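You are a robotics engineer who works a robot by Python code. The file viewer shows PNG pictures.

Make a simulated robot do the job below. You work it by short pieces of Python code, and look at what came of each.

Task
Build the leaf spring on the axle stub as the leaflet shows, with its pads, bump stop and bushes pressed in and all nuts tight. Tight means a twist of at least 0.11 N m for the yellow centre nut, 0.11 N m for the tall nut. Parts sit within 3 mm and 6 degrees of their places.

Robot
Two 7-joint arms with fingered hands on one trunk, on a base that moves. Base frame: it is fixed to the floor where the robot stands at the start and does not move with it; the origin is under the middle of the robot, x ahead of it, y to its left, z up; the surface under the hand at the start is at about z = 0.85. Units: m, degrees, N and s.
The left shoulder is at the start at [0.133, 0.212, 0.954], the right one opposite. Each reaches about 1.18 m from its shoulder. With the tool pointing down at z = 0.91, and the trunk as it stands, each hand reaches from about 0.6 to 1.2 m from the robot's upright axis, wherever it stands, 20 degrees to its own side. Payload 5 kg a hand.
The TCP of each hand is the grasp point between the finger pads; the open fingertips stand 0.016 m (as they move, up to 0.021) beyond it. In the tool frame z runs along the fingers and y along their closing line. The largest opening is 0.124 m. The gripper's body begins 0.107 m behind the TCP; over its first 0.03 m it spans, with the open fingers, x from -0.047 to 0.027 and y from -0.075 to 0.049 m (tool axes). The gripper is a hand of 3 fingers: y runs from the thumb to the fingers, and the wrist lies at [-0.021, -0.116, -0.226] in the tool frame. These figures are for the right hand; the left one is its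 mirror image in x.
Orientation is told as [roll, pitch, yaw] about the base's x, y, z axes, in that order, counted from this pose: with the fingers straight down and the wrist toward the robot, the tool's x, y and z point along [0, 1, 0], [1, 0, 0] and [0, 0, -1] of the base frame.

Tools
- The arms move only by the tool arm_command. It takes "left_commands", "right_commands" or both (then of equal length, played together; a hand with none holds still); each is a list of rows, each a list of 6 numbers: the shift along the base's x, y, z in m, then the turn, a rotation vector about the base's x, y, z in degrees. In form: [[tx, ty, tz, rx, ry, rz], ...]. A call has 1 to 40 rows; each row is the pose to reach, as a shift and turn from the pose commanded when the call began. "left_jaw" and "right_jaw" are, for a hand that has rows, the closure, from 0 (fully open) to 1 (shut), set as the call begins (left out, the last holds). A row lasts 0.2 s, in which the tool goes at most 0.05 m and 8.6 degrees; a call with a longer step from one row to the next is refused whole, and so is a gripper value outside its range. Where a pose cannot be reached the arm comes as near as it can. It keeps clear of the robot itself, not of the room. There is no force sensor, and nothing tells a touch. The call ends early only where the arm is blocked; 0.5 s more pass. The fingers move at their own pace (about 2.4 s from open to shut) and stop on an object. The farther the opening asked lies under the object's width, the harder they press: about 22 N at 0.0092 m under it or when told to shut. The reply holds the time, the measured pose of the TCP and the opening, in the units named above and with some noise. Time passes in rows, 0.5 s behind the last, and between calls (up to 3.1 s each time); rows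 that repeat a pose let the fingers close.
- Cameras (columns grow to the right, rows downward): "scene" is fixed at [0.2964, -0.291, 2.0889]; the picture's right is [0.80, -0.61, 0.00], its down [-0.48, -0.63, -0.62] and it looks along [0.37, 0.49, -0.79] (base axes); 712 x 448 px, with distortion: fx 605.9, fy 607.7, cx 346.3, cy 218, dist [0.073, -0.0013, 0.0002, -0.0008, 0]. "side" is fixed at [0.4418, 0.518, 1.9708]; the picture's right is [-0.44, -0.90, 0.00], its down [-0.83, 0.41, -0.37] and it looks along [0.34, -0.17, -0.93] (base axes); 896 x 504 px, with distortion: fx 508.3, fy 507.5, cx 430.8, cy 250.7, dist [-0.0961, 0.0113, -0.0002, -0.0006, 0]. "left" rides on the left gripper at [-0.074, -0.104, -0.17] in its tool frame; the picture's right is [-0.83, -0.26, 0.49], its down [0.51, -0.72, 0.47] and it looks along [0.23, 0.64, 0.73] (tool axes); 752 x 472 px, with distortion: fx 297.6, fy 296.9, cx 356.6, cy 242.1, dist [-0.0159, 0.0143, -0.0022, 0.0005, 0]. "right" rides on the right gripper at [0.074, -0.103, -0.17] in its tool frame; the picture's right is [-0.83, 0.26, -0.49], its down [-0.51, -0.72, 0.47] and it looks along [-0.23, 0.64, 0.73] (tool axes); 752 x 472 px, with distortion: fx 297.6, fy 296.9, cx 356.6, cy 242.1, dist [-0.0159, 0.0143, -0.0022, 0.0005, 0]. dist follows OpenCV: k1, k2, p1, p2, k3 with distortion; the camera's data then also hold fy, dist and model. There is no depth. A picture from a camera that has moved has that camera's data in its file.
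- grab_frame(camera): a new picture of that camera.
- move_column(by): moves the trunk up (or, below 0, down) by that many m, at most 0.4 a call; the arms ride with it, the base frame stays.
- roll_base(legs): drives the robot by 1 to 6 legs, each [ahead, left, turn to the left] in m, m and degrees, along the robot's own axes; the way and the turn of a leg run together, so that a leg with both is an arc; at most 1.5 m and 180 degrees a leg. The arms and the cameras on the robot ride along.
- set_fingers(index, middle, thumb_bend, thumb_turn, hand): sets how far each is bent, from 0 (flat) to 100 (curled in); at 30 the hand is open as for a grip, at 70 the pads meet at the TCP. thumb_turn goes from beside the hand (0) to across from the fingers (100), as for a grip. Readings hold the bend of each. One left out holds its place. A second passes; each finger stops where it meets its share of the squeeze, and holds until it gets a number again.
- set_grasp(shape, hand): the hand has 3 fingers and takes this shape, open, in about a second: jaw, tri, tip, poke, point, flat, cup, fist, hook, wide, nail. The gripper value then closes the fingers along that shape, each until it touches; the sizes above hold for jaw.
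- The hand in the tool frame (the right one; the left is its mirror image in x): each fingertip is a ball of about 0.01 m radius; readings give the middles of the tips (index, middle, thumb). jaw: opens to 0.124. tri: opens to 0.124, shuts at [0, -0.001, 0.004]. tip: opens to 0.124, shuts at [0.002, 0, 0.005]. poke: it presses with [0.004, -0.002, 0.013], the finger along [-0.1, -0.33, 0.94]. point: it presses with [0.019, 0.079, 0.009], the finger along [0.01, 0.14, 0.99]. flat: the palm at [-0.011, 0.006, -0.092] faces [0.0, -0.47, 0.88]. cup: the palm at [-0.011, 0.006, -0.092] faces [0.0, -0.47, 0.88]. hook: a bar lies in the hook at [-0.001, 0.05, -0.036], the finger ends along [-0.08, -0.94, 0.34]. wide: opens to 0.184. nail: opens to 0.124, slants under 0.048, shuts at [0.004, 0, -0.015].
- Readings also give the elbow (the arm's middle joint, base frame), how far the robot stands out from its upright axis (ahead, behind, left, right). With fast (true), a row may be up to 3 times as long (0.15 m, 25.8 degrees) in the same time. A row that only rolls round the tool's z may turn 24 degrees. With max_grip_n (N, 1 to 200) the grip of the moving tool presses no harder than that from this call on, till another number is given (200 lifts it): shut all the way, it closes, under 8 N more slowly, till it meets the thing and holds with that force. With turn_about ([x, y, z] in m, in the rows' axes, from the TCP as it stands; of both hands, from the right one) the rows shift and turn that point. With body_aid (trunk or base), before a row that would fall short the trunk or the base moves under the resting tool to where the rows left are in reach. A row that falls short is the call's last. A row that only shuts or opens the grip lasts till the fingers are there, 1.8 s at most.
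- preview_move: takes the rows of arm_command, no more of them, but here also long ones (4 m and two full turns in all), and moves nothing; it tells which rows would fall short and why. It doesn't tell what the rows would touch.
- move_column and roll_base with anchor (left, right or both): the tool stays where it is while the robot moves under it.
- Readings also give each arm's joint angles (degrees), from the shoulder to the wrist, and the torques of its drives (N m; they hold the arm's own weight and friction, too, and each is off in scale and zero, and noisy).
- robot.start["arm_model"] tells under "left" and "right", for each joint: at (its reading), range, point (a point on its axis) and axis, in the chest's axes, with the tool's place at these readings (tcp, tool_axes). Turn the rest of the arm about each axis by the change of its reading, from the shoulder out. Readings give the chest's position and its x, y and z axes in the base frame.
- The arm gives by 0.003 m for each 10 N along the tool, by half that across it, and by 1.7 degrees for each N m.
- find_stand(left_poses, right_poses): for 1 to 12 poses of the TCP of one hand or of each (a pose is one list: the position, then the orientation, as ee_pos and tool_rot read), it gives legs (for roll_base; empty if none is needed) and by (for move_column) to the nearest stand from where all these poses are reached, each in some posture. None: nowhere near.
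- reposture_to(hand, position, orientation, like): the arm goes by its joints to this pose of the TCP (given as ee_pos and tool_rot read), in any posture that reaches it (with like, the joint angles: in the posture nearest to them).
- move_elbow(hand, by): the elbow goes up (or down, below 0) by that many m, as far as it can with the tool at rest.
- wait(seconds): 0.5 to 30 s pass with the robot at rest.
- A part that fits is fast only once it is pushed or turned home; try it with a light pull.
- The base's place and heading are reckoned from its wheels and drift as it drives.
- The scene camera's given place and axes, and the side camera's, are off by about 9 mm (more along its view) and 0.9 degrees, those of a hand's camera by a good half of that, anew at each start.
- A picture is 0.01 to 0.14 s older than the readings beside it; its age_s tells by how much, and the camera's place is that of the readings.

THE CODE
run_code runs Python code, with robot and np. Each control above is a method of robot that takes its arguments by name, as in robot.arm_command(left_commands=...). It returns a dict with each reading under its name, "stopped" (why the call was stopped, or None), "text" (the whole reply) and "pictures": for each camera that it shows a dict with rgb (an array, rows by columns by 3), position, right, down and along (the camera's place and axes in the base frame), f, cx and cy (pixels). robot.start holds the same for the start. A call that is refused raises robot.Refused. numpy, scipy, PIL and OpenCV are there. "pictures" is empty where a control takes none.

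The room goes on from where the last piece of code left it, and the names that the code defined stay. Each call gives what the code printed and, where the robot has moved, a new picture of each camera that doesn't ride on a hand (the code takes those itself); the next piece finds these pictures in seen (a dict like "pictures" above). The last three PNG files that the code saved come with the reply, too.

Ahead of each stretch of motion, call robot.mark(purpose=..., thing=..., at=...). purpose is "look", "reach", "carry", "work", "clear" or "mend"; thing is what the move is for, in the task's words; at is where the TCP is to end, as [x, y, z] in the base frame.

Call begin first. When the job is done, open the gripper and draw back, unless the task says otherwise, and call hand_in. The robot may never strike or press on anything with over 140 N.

Request:
begin()

```text
The code runs in /workdir/runs/start0.
clock: 0.0
left_ee_pos: [0.5837, 0.3945, 1.2051]
left_tool_rot: [0.0, 0.0, 0.1]
left_gripper_width: 0.1237
left_shape: jaw
left_bend: [30.0, 30.0, 30.0, 97.0]
left_fingertips: [[-0.0089, 0.0708, 0.0036], [0.0157, 0.0717, 0.0054], [0.0, -0.0721, 0.0026]]
left_joint angles: [161.9, 66.3, -57.6, 105.1, 93.7, -115.2, 38.8]
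left_joint torques: [22.75, -14.4, 7.98, -7.17, -0.92, 1.04, 0.03]
left_elbow: [0.3143, 0.6396, 1.0753]
right_ee_pos: [0.6617, -0.0753, 1.126]
right_tool_rot: [-0.1, 0.0, 0.1]
right_gripper_width: 0.1239
right_shape: jaw
right_bend: [30.0, 30.0, 30.0, 97.0]
right_fingertips: [[0.0088, 0.0705, 0.0035], [-0.016, 0.0718, 0.0049], [-0.0005, -0.0723, 0.002]]
right_joint angles: [150.9, 34.9, -57.4, 110.4, 82.0, -115.2, 69.3]
right_joint torques: [31.49, -0.16, 16.57, -10.75, -1.12, 0.19, -0.38]
right_elbow: [0.5176, -0.4621, 1.0979]
trunk travel left (down, up): [-0.15, 0.413]
robot x, y, heading: [0.0008, -0.0009, -0.1]
stands out: [0.758, 0.306, 0.727, 0.551]
chest position: [0.1172, -0.0002, 0.9683]
chest axes: [[0.734, 0.0, -0.6791], [0.0, 1.0, 0.0], [0.6791, 0.0, 0.734]]
at 0 s; pictures: scene, side
```

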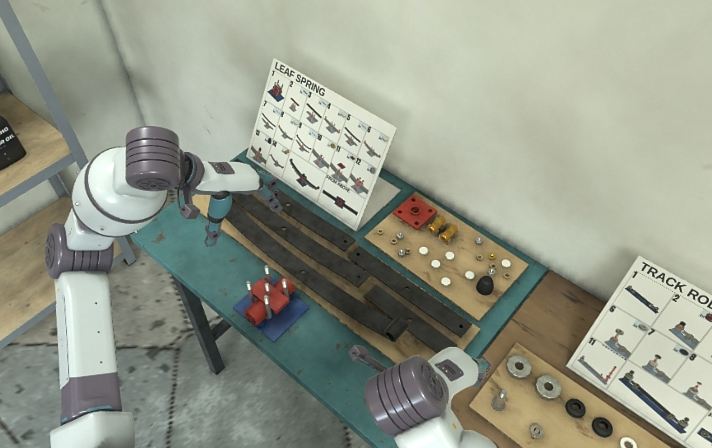

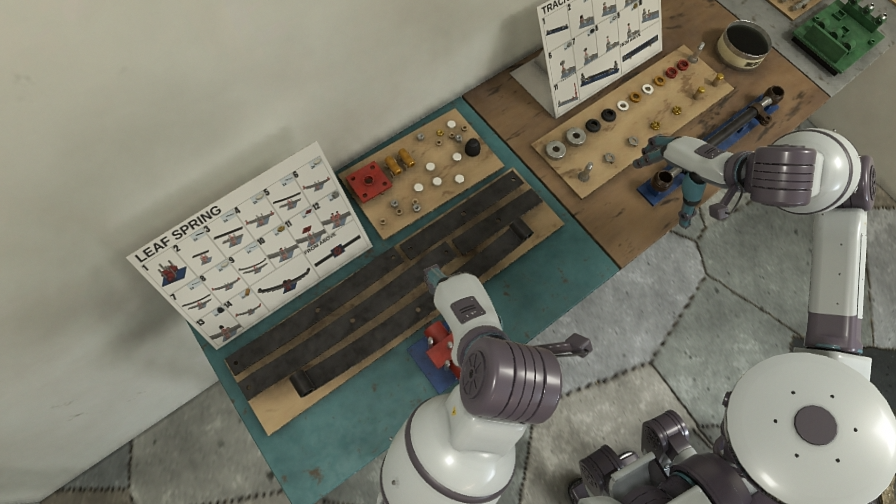

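```python
import numpy as np, cv2, json
from PIL import Image
print(robot.start.keys())
for k,v in robot.start.items():
    if k not in ('pictures','text'): print(k, v)
P={}
for c in ['scene','side','left','right']:
    r=robot.grab_frame(camera=c)
    P[c]=r['pictures'][c]
    print(c,{k:v for k,v in P[c].items() if k!='rgb'})
def save(img,name,s=1,box=None):
    if box is not None:
        img=img[box[1]:box[3],box[0]:box[2]]
    if s!=1: img=cv2.resize(img,None,fx=s,fy=s,interpolation=cv2.INTER_CUBIC)
    Image.fromarray(img).save(name)
save(P['left']['rgb'],'l.png',2)
save(P['right']['rgb'],'r.png',2)
save(P['scene']['rgb'],'s.png',6,(235,50,410,240))
```

```text
dict_keys(['stopped', 'text', 'clock', 'left_ee_pos', 'left_tool_rot', 'left_gripper_width', 'left_shape', 'left_bend', 'left_fingertips', 'left_joint angles', 'left_joint torques', 'left_elbow', 'right_ee_pos', 'right_tool_rot', 'right_gripper_width', 'right_shape', 'right_bend', 'right_fingertips', 'right_joint angles', 'right_joint torques', 'right_elbow', 'trunk travel left (down, up)', 'robot x, y, heading', 'stands out', 'chest position', 'chest axes', 'pictures', 'arm_model'])
stopped None
clock 0.0
left_ee_pos [0.5837, 0.3945, 1.2051]
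left_tool_rot [0.0, 0.0, 0.1]
left_gripper_width 0.1237
left_shape jaw
left_bend [30.0, 30.0, 30.0, 97.0]
left_fingertips [[-0.0089, 0.0708, 0.0036], [0.0157, 0.0717, 0.0054], [0.0, -0.0721, 0.0026]]
left_joint angles [161.9, 66.3, -57.6, 105.1, 93.7, -115.2, 38.8]
left_joint torques [22.75, -14.4, 7.98, -7.17, -0.92, 1.04, 0.03]
left_elbow [0.3143, 0.6396, 1.0753]
right_ee_pos [0.6617, -0.0753, 1.126]
right_tool_rot [-0.1, 0.0, 0.1]
right_gripper_width 0.1239
right_shape jaw
right_bend [30.0, 30.0, 30.0, 97.0]
right_fingertips [[0.0088, 0.0705, 0.0035], [-0.016, 0.0718, 0.0049], [-0.0005, -0.0723, 0.002]]
right_joint angles [150.9, 34.9, -57.4, 110.4, 82.0, -115.2, 69.3]
right_joint torques [31.49, -0.16, 16.57, -10.75, -1.12, 0.19, -0.38]
right_elbow [0.5176, -0.4621, 1.0979]
trunk travel left (down, up) [-0.15, 0.413]
robot x, y, heading [0.0008, -0.0009, -0.1]
stands out [0.758, 0.306, 0.727, 0.551]
chest position [0.1172, -0.0002, 0.9683]
chest axes [[0.734, 0.0, -0.6791], [0.0, 1.0, 0.0], [0.6791, 0.0, 0.734]]
arm_model {'left': {'at': [161.93, 66.3, -57.6, 105.1, 93.66, -115.17, 38.77], 'range': [[-66.0, 170.0], [-23.0, 147.0], [-147.0, 147.0], [2.0, 144.0], [-164.0, 164.0], [-115.0, 115.0], [-172.0, 172.0]], 'point': [[0.02, 0.1279, 0.0], [0.02, 0.2117, 0.0], [0.0379, 0.3431, 0.0549], [0.07, 0.6376, 0.2152], [0.0304, 0.5861, 0.3458], [-0.0575, 0.4161, 0.5771], [-0.0034, 0.4161, 0.5674]], 'axis': [[0.0, -1.0, 0.0], [-0.9507, 0.0, 0.3101], [-0.1247, -0.9156, -0.3822], [0.9549, -0.2154, 0.2045], [0.2928, 0.5662, -0.7705], [-0.111, -0.7802, -0.6155], [-0.9841, -0.0003, 0.1778]], 'slides': [False, False, False, False, False, False, False], 'tcp': [0.1806, 0.3948, 0.4902], 'tool_axes': [[-0.0004, 1.0, -0.0008], [0.7342, 0.0009, 0.6789], [0.6789, -0.0003, -0.7342]]}, 'right':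 {'at': [150.86, 34.88, -57.35, 110.37, 82.04, -115.17, 69.3], 'range': [[-66.0, 170.0], [-23.0, 147.0], [-147.0, 147.0], [2.0, 144.0], [-164.0, 164.0], [-115.0, 115.0], [-172.0, 172.0]], 'point': [[0.02, -0.128, 0.0], [0.02, -0.2117, 0.0], [0.0773, -0.2938, 0.1028], [0.2026, -0.4605, 0.3673], [0.1621, -0.3515, 0.4553], [0.0537, -0.0973, 0.5727], [0.1078, -0.0973, 0.5629]], 'axis': [[0.0, -1.0, 0.0], [0.8735, 0.0, -0.4869], [0.3994, -0.5719, 0.7165], [-0.8857, -0.4426, 0.1405], [-0.361, 0.8466, 0.3912], [0.1666, -0.3541, 0.9202], [0.984, -0.0003, -0.1783]], 'slides': [False, False, False, False, False, False, False], 'tcp': [0.2917, -0.076, 0.4857], 'tool_axes': [[0.0004, 1.0, 0.0007], [0.7346, -0.0008, 0.6785], [0.6785, 0.0002, -0.7346]]}}
scene {'position': array([ 0.2964, -0.291 ,  2.0889]), 'right': array([ 0.7962, -0.6051,  0.    ]), 'down': array([-0.4751, -0.6251, -0.6194]), 'along': array([ 0.3748,  0.4931, -0.7851]), 'f': 605.9, 'cx': 346.3, 'cy': 218.0, 'fy': 607.7, 'dist': array([ 0.073 , -0.0013,  0.0002, -0.0008,  0.    ]), 'model': 'radial', 'age_s': 0.122}
side {'position': array([0.4418, 0.518 , 1.9708]), 'right': array([-0.4426, -0.8967,  0.    ]), 'down': array([-0.8314,  0.4103, -0.3748]), 'along': array([ 0.3361, -0.1659, -0.9271]), 'f': 508.3, 'cx': 430.8, 'cy': 250.7, 'fy': 507.5, 'dist': array([-0.0961,  0.0113, -0.0002, -0.0006,  0.    ]), 'model': 'radial', 'age_s': 0.103}
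left {'position': array([0.4815, 0.3206, 1.3747]), 'right': array([-0.2625, -0.8296, -0.4927]), 'down': array([-0.722 ,  0.5076, -0.47  ]), 'along': array([ 0.6401,  0.2324, -0.7323]), 'f': 297.6, 'cx': 356.6, 'cy': 242.1, 'fy': 296.9, 'dist': array([-0.0159,  0.0143, -0.0022,  0.0005,  0.    ]), 'model': 'radial', 'age_s': 0.039}
right {'position': array([ 0.5574, -0.0025,  1.2972]), 'right': array([ 0.2609, -0.8306,  0.492 ]), 'down': array([-0.7218, -0.5062, -0.472 ]), 'along': array([ 0.6411, -0.2319, -0.7316]), 'f': 297.6, 'cx': 356.6, 'cy': 242.1, 'fy': 296.9, 'dist': array([-0.0159,  0.0143, -0.0022,  0.0005,  0.    ]), 'model': 'radial', 'age_s': 0.033}
at 0 s; pictures: l.png, r.png, s.png
```

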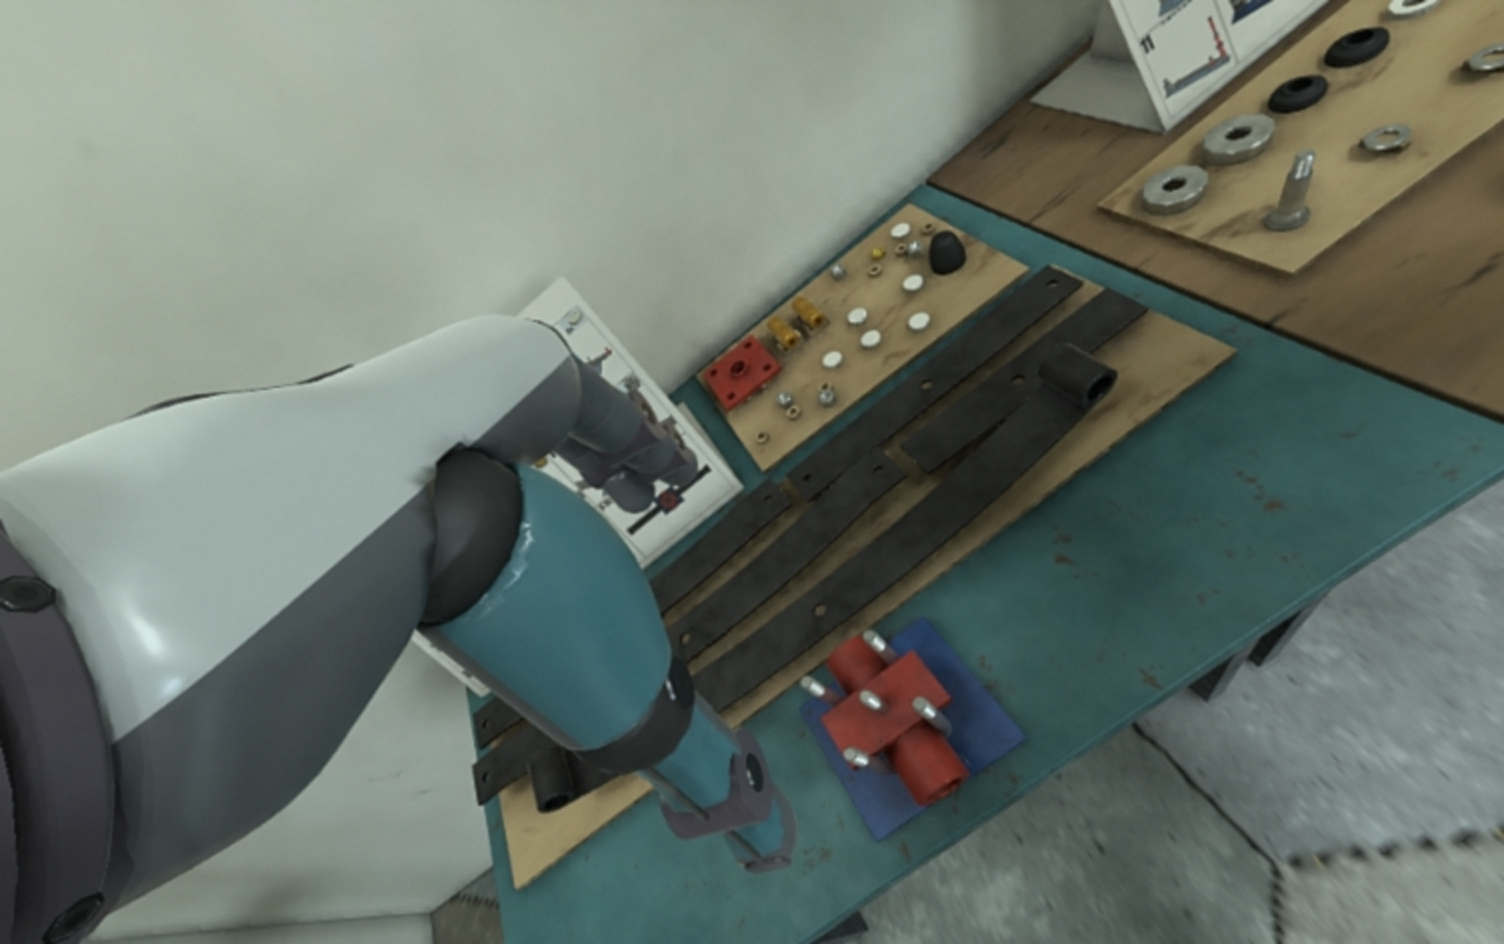

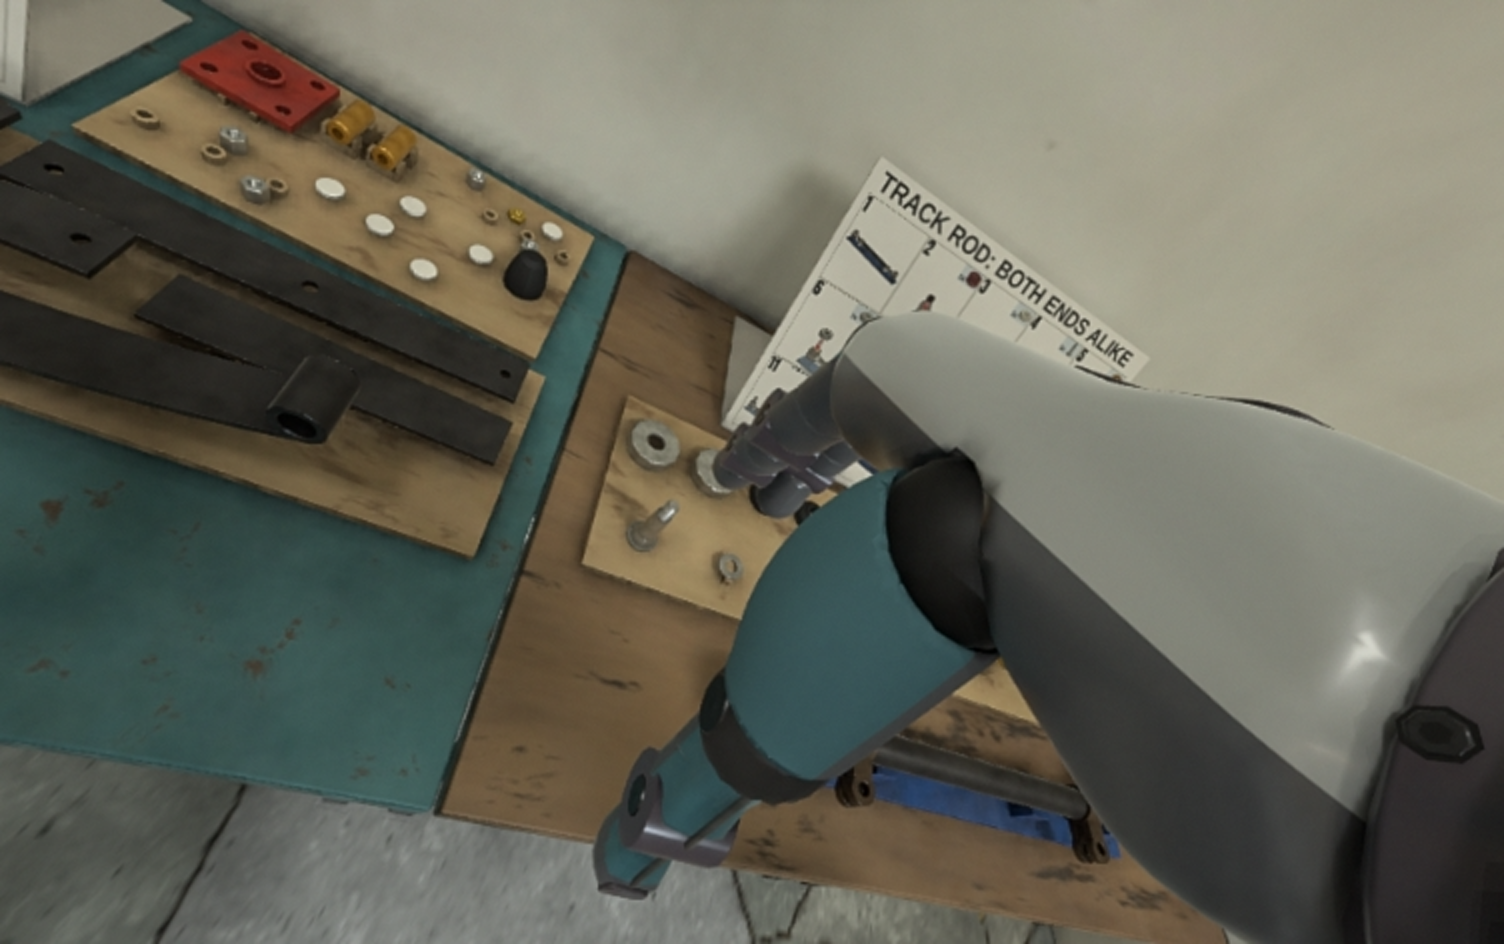

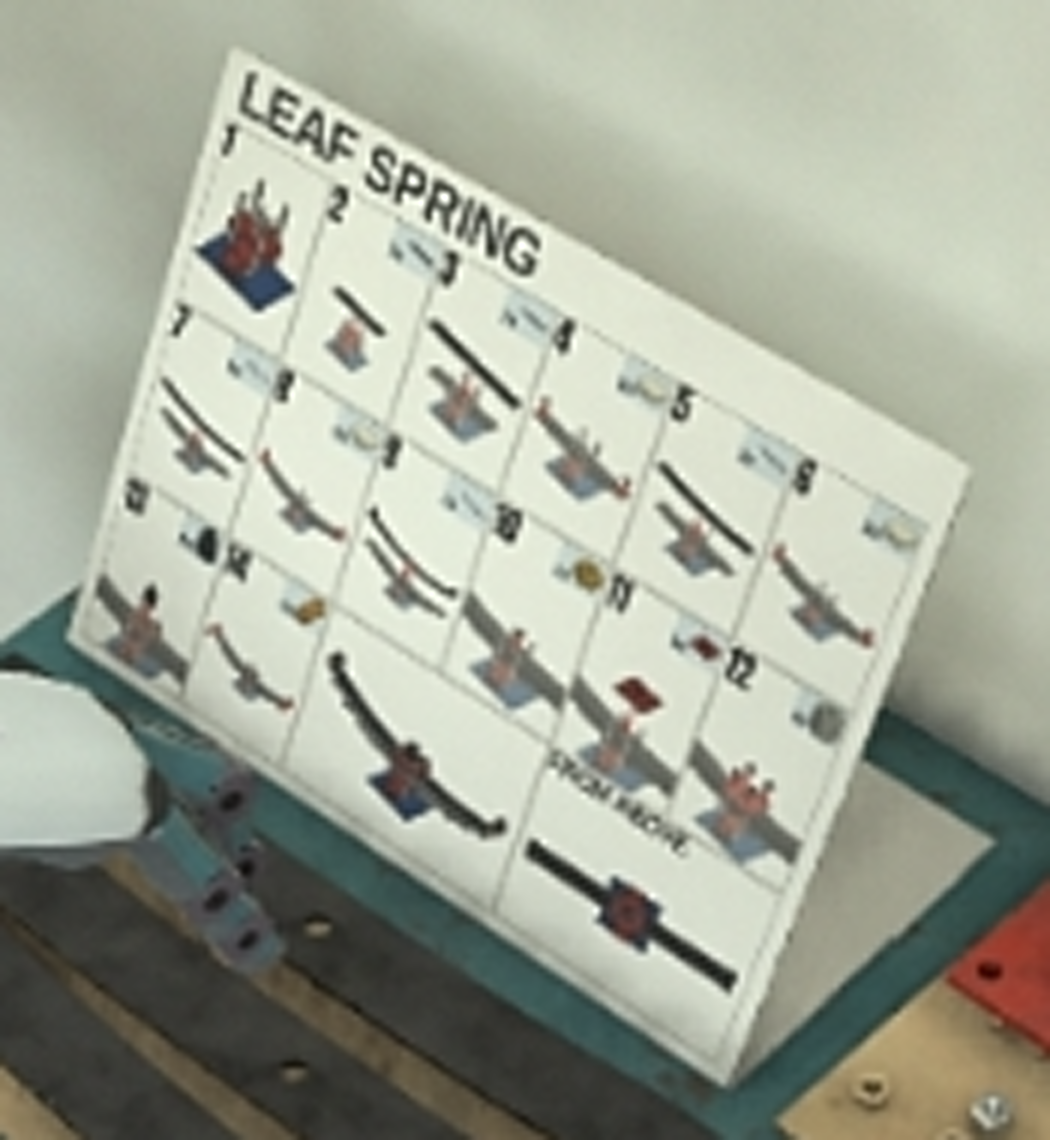

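```python
def grab(c,n=1):
    ims=[];p=None
    for i in range(n):
        r=robot.grab_frame(camera=c); p=r['pictures'][c]; ims.append(p['rgb'].astype(np.float32))
    p=dict(p); p['rgb']=np.clip(np.mean(ims,0)+0.5,0,255).astype(np.uint8); p['r']=r
    return p
import time
t=time.time()
A={c:grab(c,8) for c in ['scene','side','left','right']}
print(time.time()-t, A['right']['r']['clock'])
save(A['side']['rgb'],'a.png',5,(115,130,385,360))
save(A['side']['rgb'],'b.png',8,(335,100,510,250))
save(A['scene']['rgb'],'c.png',8,(360,185,535,325))
```

```text
Traceback (most recent call last):
  File "code2", line 11, in <module>
    print(time.time()-t, A['right']['r']['clock'])
                         ~~~~~~~~~~~~~~~^^^^^^^^^
KeyError: 'clock'
at 0 s; pictures: none, as the robot has not moved
```

```python
print({k:v for k,v in A['right']['r'].items() if k!='pictures'})
save(A['side']['rgb'],'a.png',5,(115,130,385,360))
save(A['side']['rgb'],'b.png',8,(335,100,510,250))
save(A['scene']['rgb'],'c.png',8,(360,185,535,325))
```

```text
{'stopped': None, 'text': 'taken', 'taken': ''}
at 0 s; pictures: a.png, b.png, c.png
```

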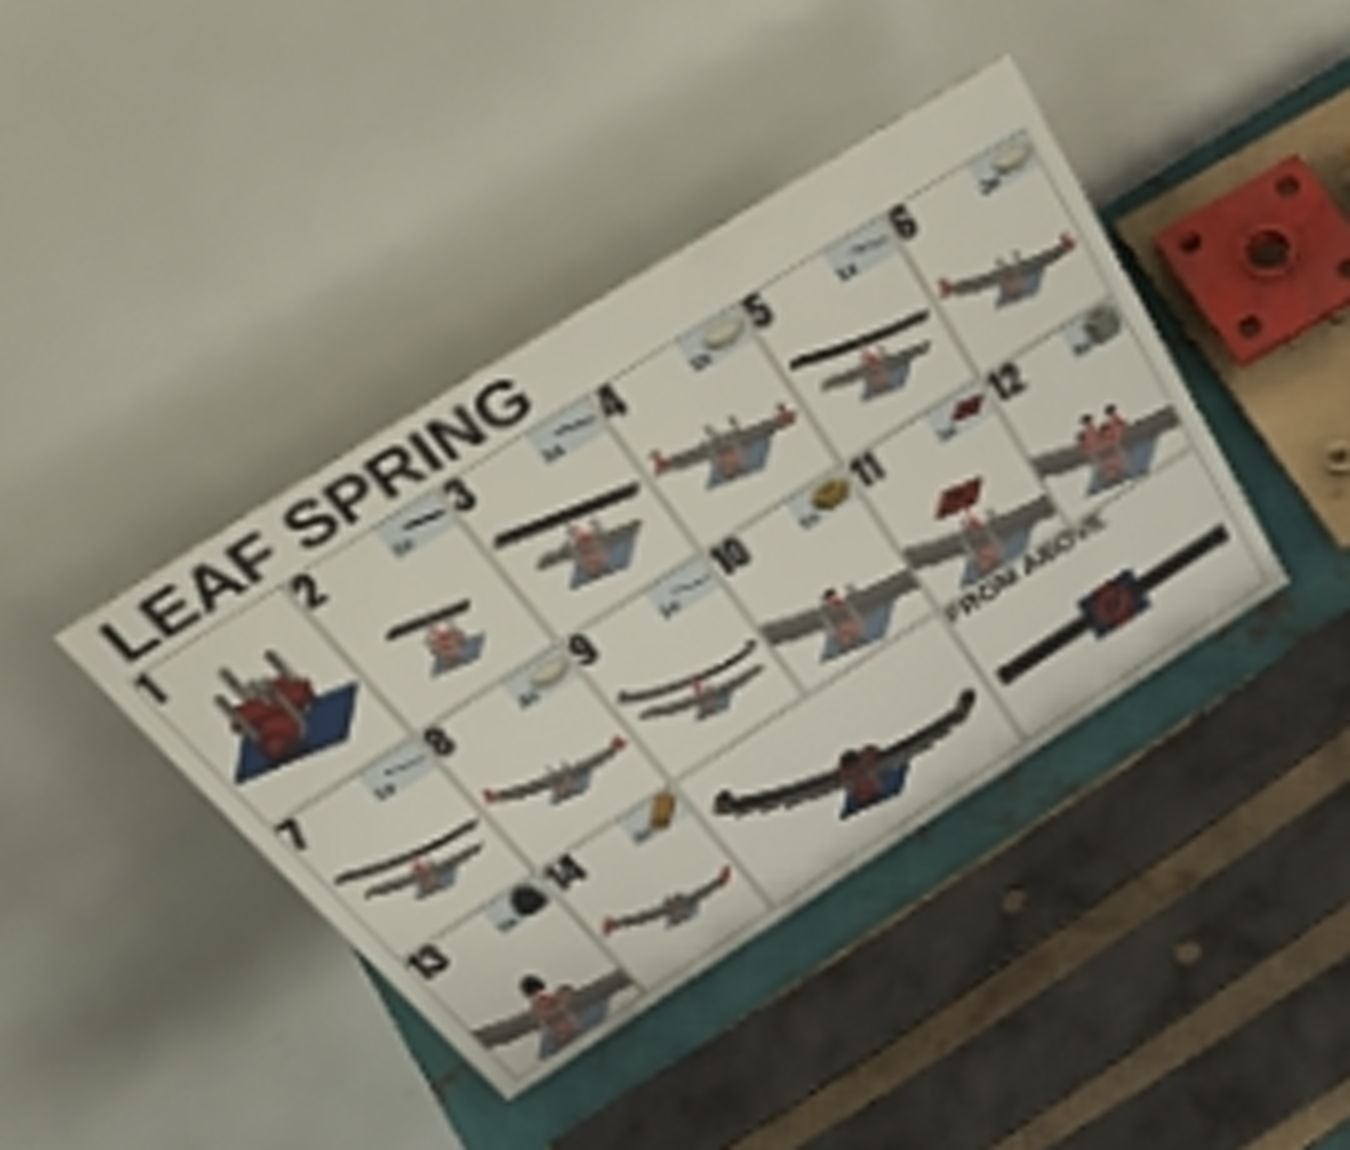

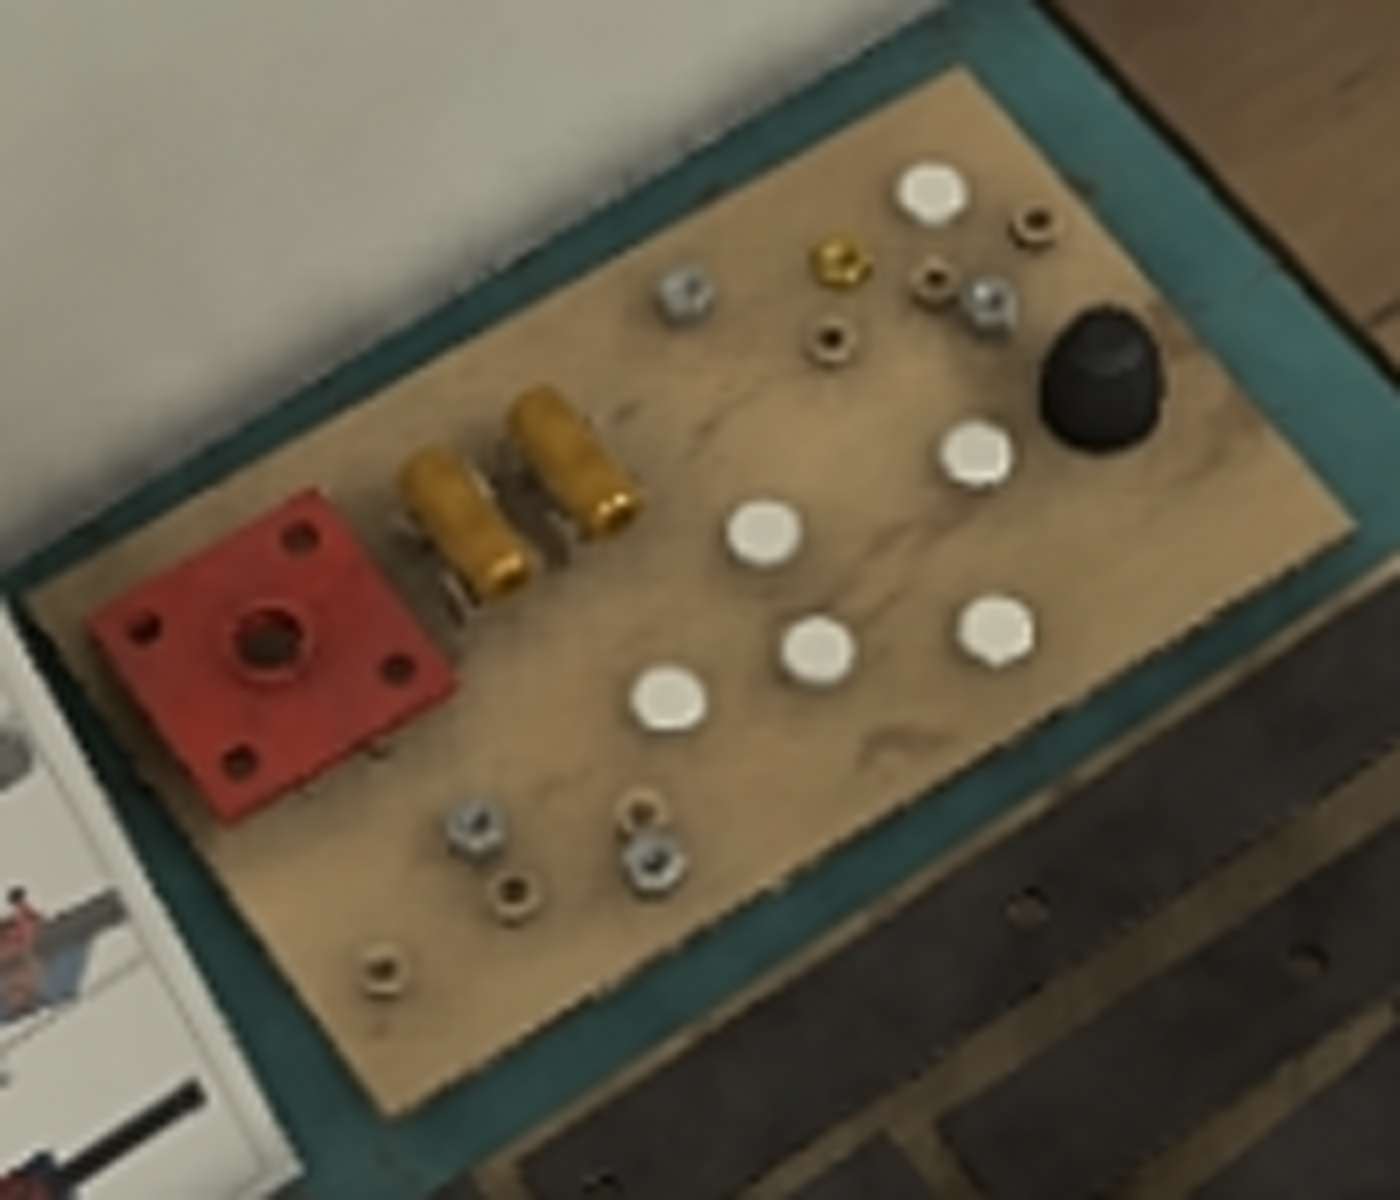

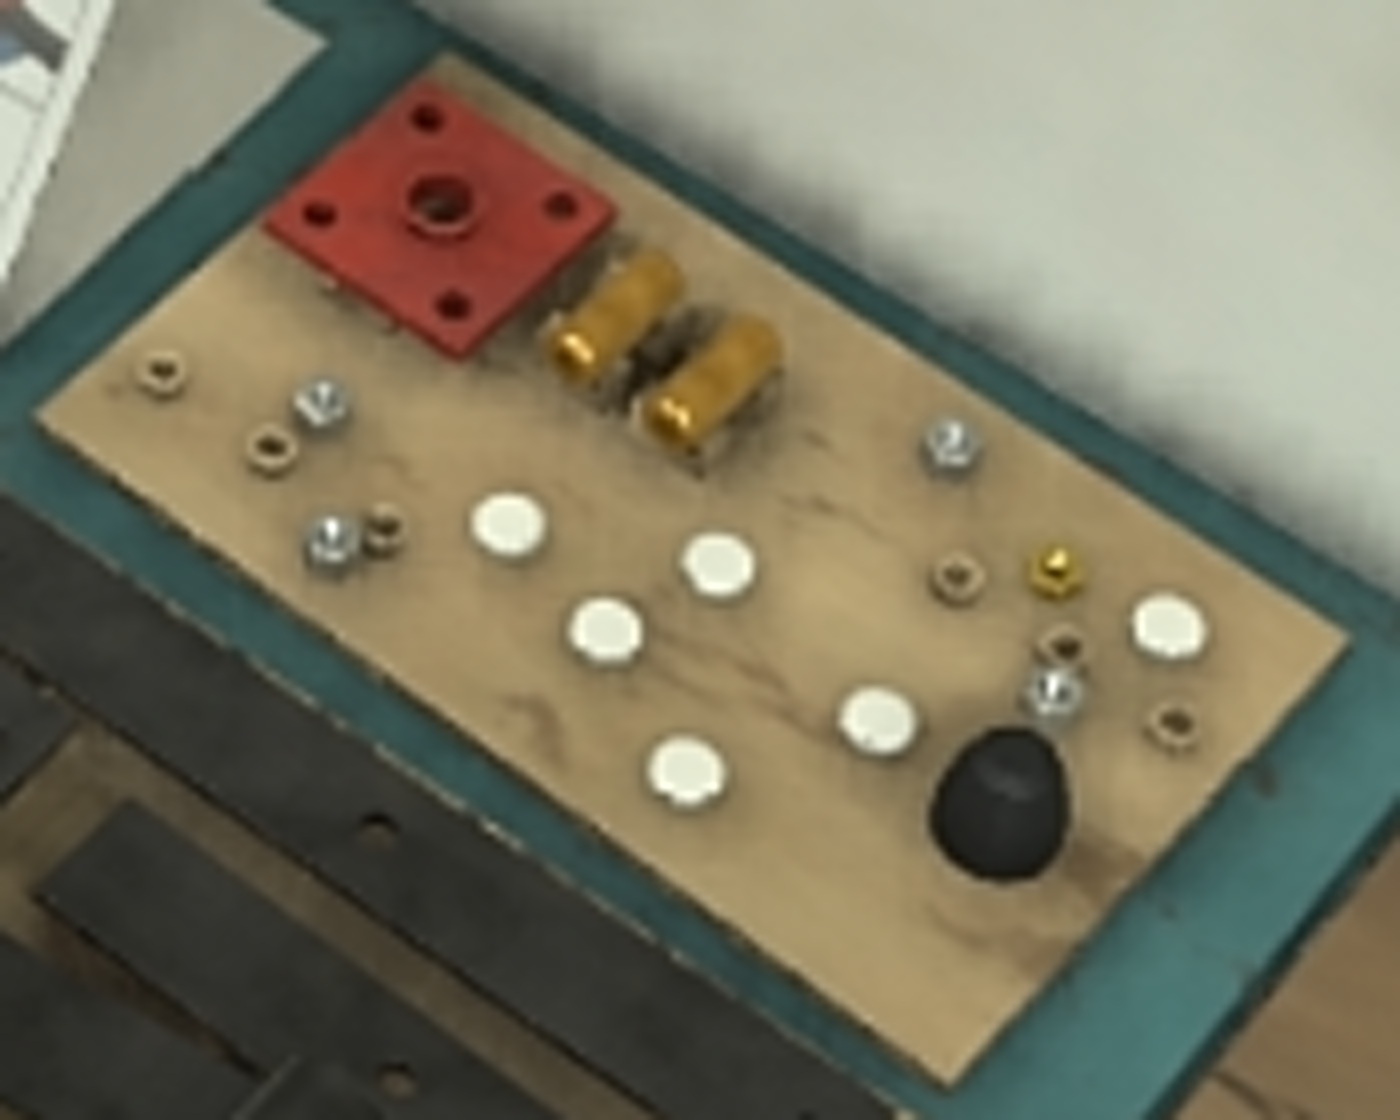

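```python
save(A['right']['rgb'],'a.png',5,(20,0,320,190))
save(A['left']['rgb'],'b.png',8,(385,290,525,430))
save(A['left']['rgb'],'c.png',5,(335,90,630,300))
```

```text
at 0 s; pictures: a.png, b.png, c.png
```

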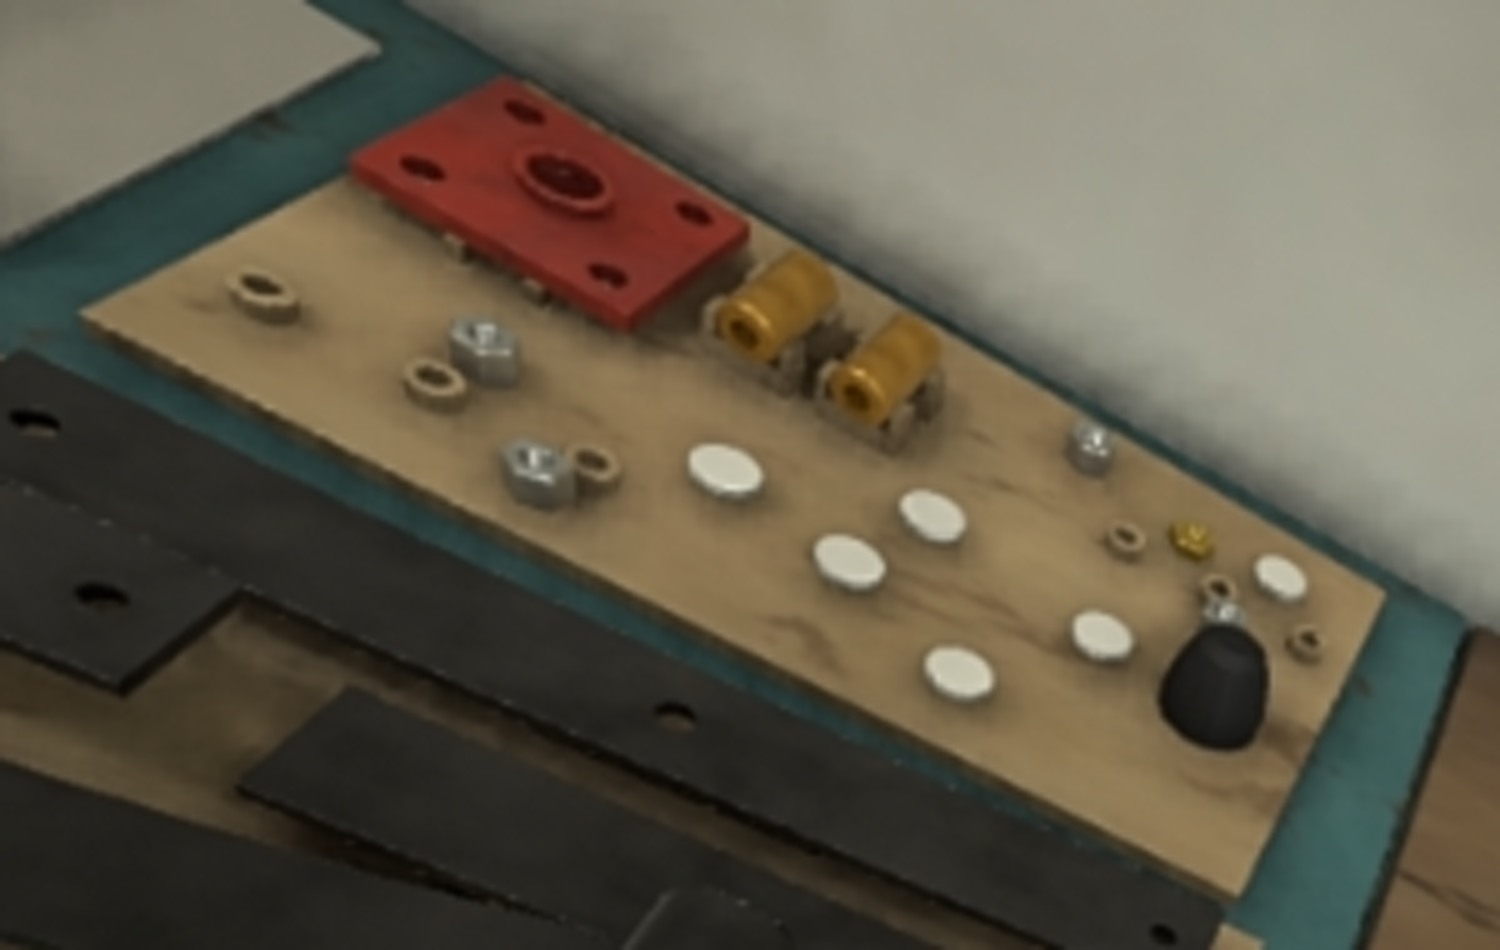

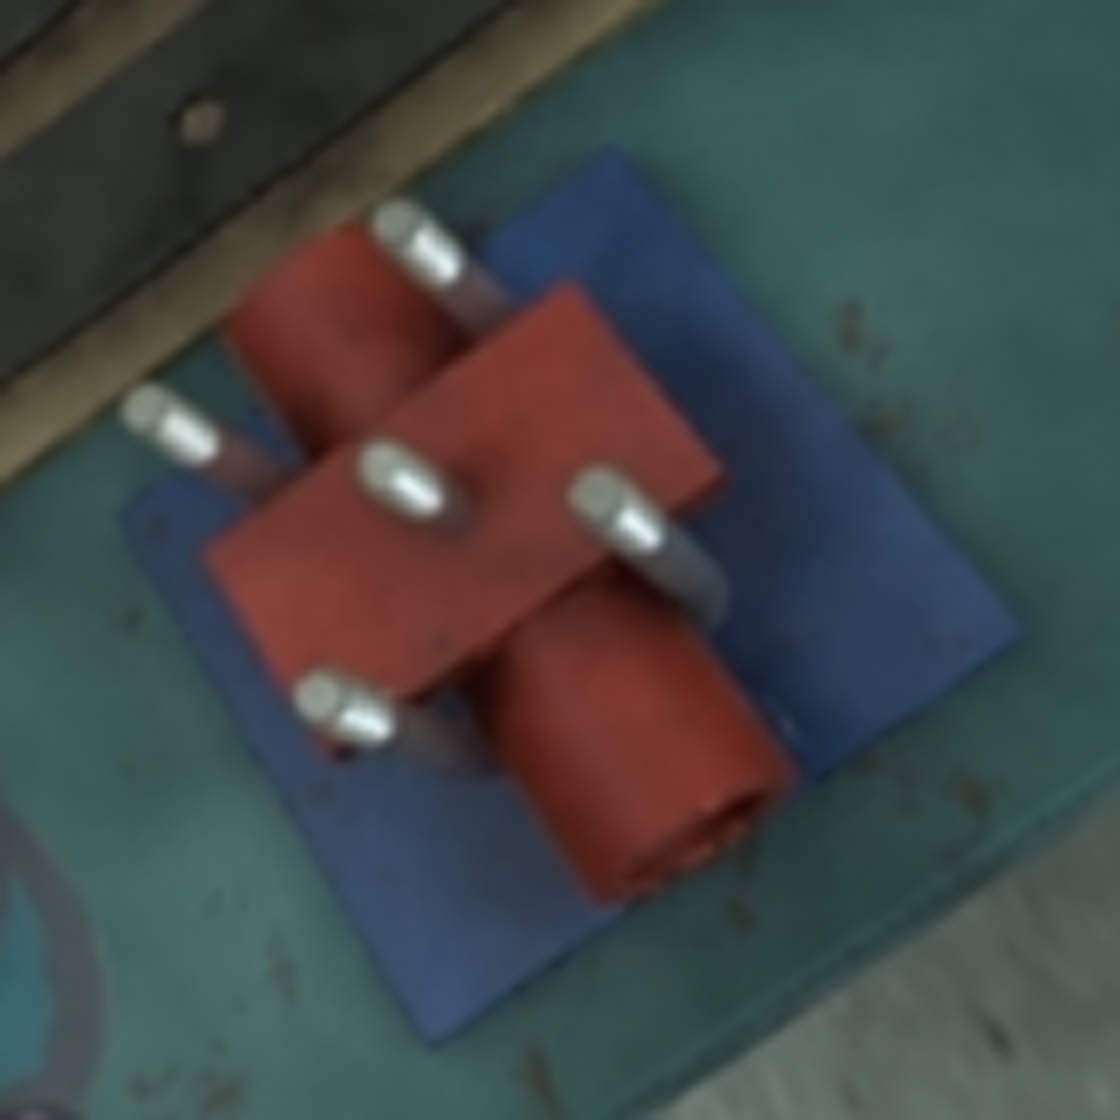

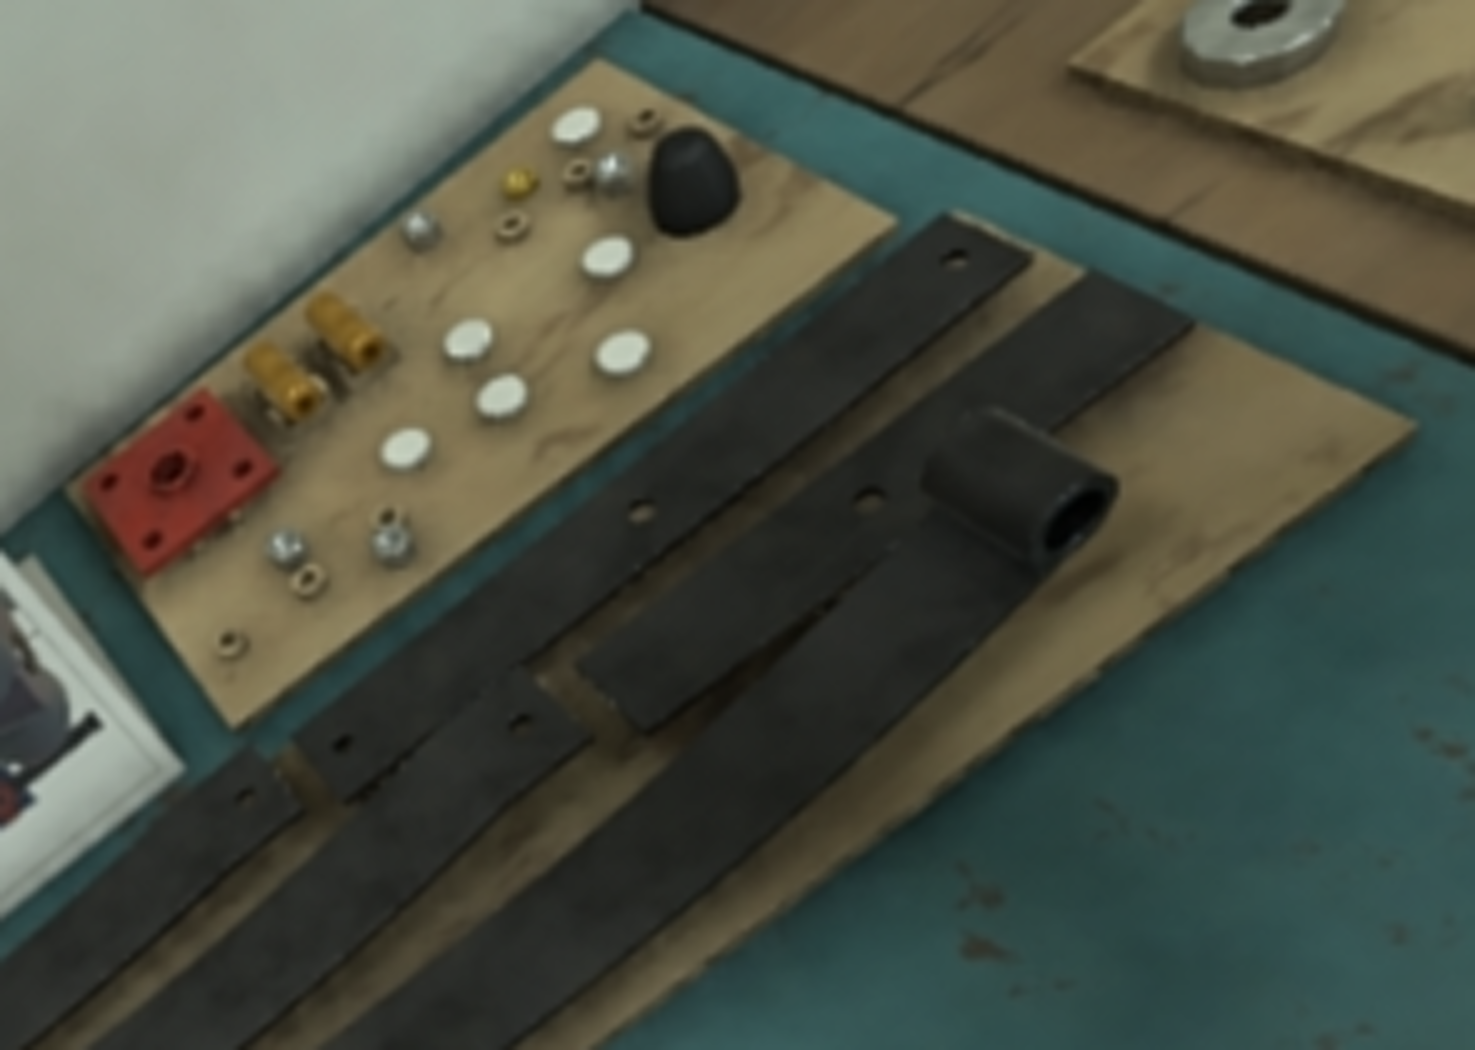

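```python
from scipy.spatial.transform import Rotation as Rot
from scipy.optimize import least_squares
np.set_printoptions(precision=4,suppress=True,linewidth=160)
CORR={c:np.zeros(6) for c in ['scene','side','left','right']}
def camRT(p,c,corr=None):
    R=np.stack([p['right'],p['down'],p['along']],1).astype(float)
    u,s,vt=np.linalg.svd(R); R=u@vt
    k=CORR[c] if corr is None else corr
    return R@Rot.from_rotvec(k[3:]).as_matrix(), np.array(p['position'])+R@k[:3]
def proj(p,X,corr=None):
    R,t=camRT(p,p['cam'],corr)
    Y=(np.atleast_2d(X)-t)@R
    x=Y[:,0]/Y[:,2];y=Y[:,1]/Y[:,2];k1,k2,p1,p2,k3=p['dist'];r2=x*x+y*y
    d=1+k1*r2+k2*r2**2+k3*r2**3
    xd=x*d+2*p1*x*y+p2*(r2+2*x*x);yd=y*d+p1*(r2+2*y*y)+2*p2*x*y
    o=np.stack([p['f']*xd+p['cx'],p['fy']*yd+p['cy']],1)
    return o[0] if np.ndim(X)==1 else o
def ray(p,uv,corr=None):
    R,t=camRT(p,p['cam'],corr)
    K=np.array([[p['f'],0,p['cx']],[0,p['fy'],p['cy']],[0,0,1]])
    n=cv2.undistortPointsIter(np.array(uv,float).reshape(-1,1,2),K,np.array(p['dist'],float),None,None,(cv2.TERM_CRITERIA_COUNT,30,0)).reshape(-1,2)
    d=np.c_[n,np.ones(len(n))]@R.T; d/=np.linalg.norm(d,axis=1)[:,None]
    return t,(d[0] if np.ndim(uv)==1 else d)
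def onz(p,uv,z):
    t,d=ray(p,uv); d2=np.atleast_2d(d); o=t+d2*((z-t[2])/d2[:,2])[:,None]
    return o[0] if np.ndim(uv)==1 else o
def tri(obs):
    M=np.zeros((3,3));b=np.zeros(3)
    for p,uv in obs:
        t,d=ray(p,uv);Q=np.eye(3)-np.outer(d,d);M+=Q;b+=Q@t
    return np.linalg.solve(M,b)
def uz(pt,s,x0,y0): return np.array([(pt[0]+.5)/s-.5+x0,(pt[1]+.5)/s-.5+y0])
for c in A: A[c]['cam']=c
def grab(c,n=1):
    ims=[];ps=[]
    for i in range(n):
        p=robot.grab_frame(camera=c)['pictures'][c]; ims.append(p['rgb'].astype(np.float32)); ps.append(p)
    p=dict(p); p['rgb']=np.clip(np.mean(ims,0)+0.5,0,255).astype(np.uint8); p['cam']=c
    for k in ['position','right','down','along']: p[k]=np.mean([q[k] for q in ps],0)
    p['sd']=np.std([q['position'] for q in ps],0)
    return p
g=grab('left',4); print(g['sd'],g['position'])
save(A['scene']['rgb'],'a.png',4,(130,140,500,400))
save(A['side']['rgb'],'b.png',4,(200,150,580,450))
save(A['left']['rgb'],'c.png',4,(220,200,540,460))
```

```text
[0. 0. 0.] [0.4815 0.3206 1.3747]
at 0 s; pictures: a.png, b.png, c.png
```

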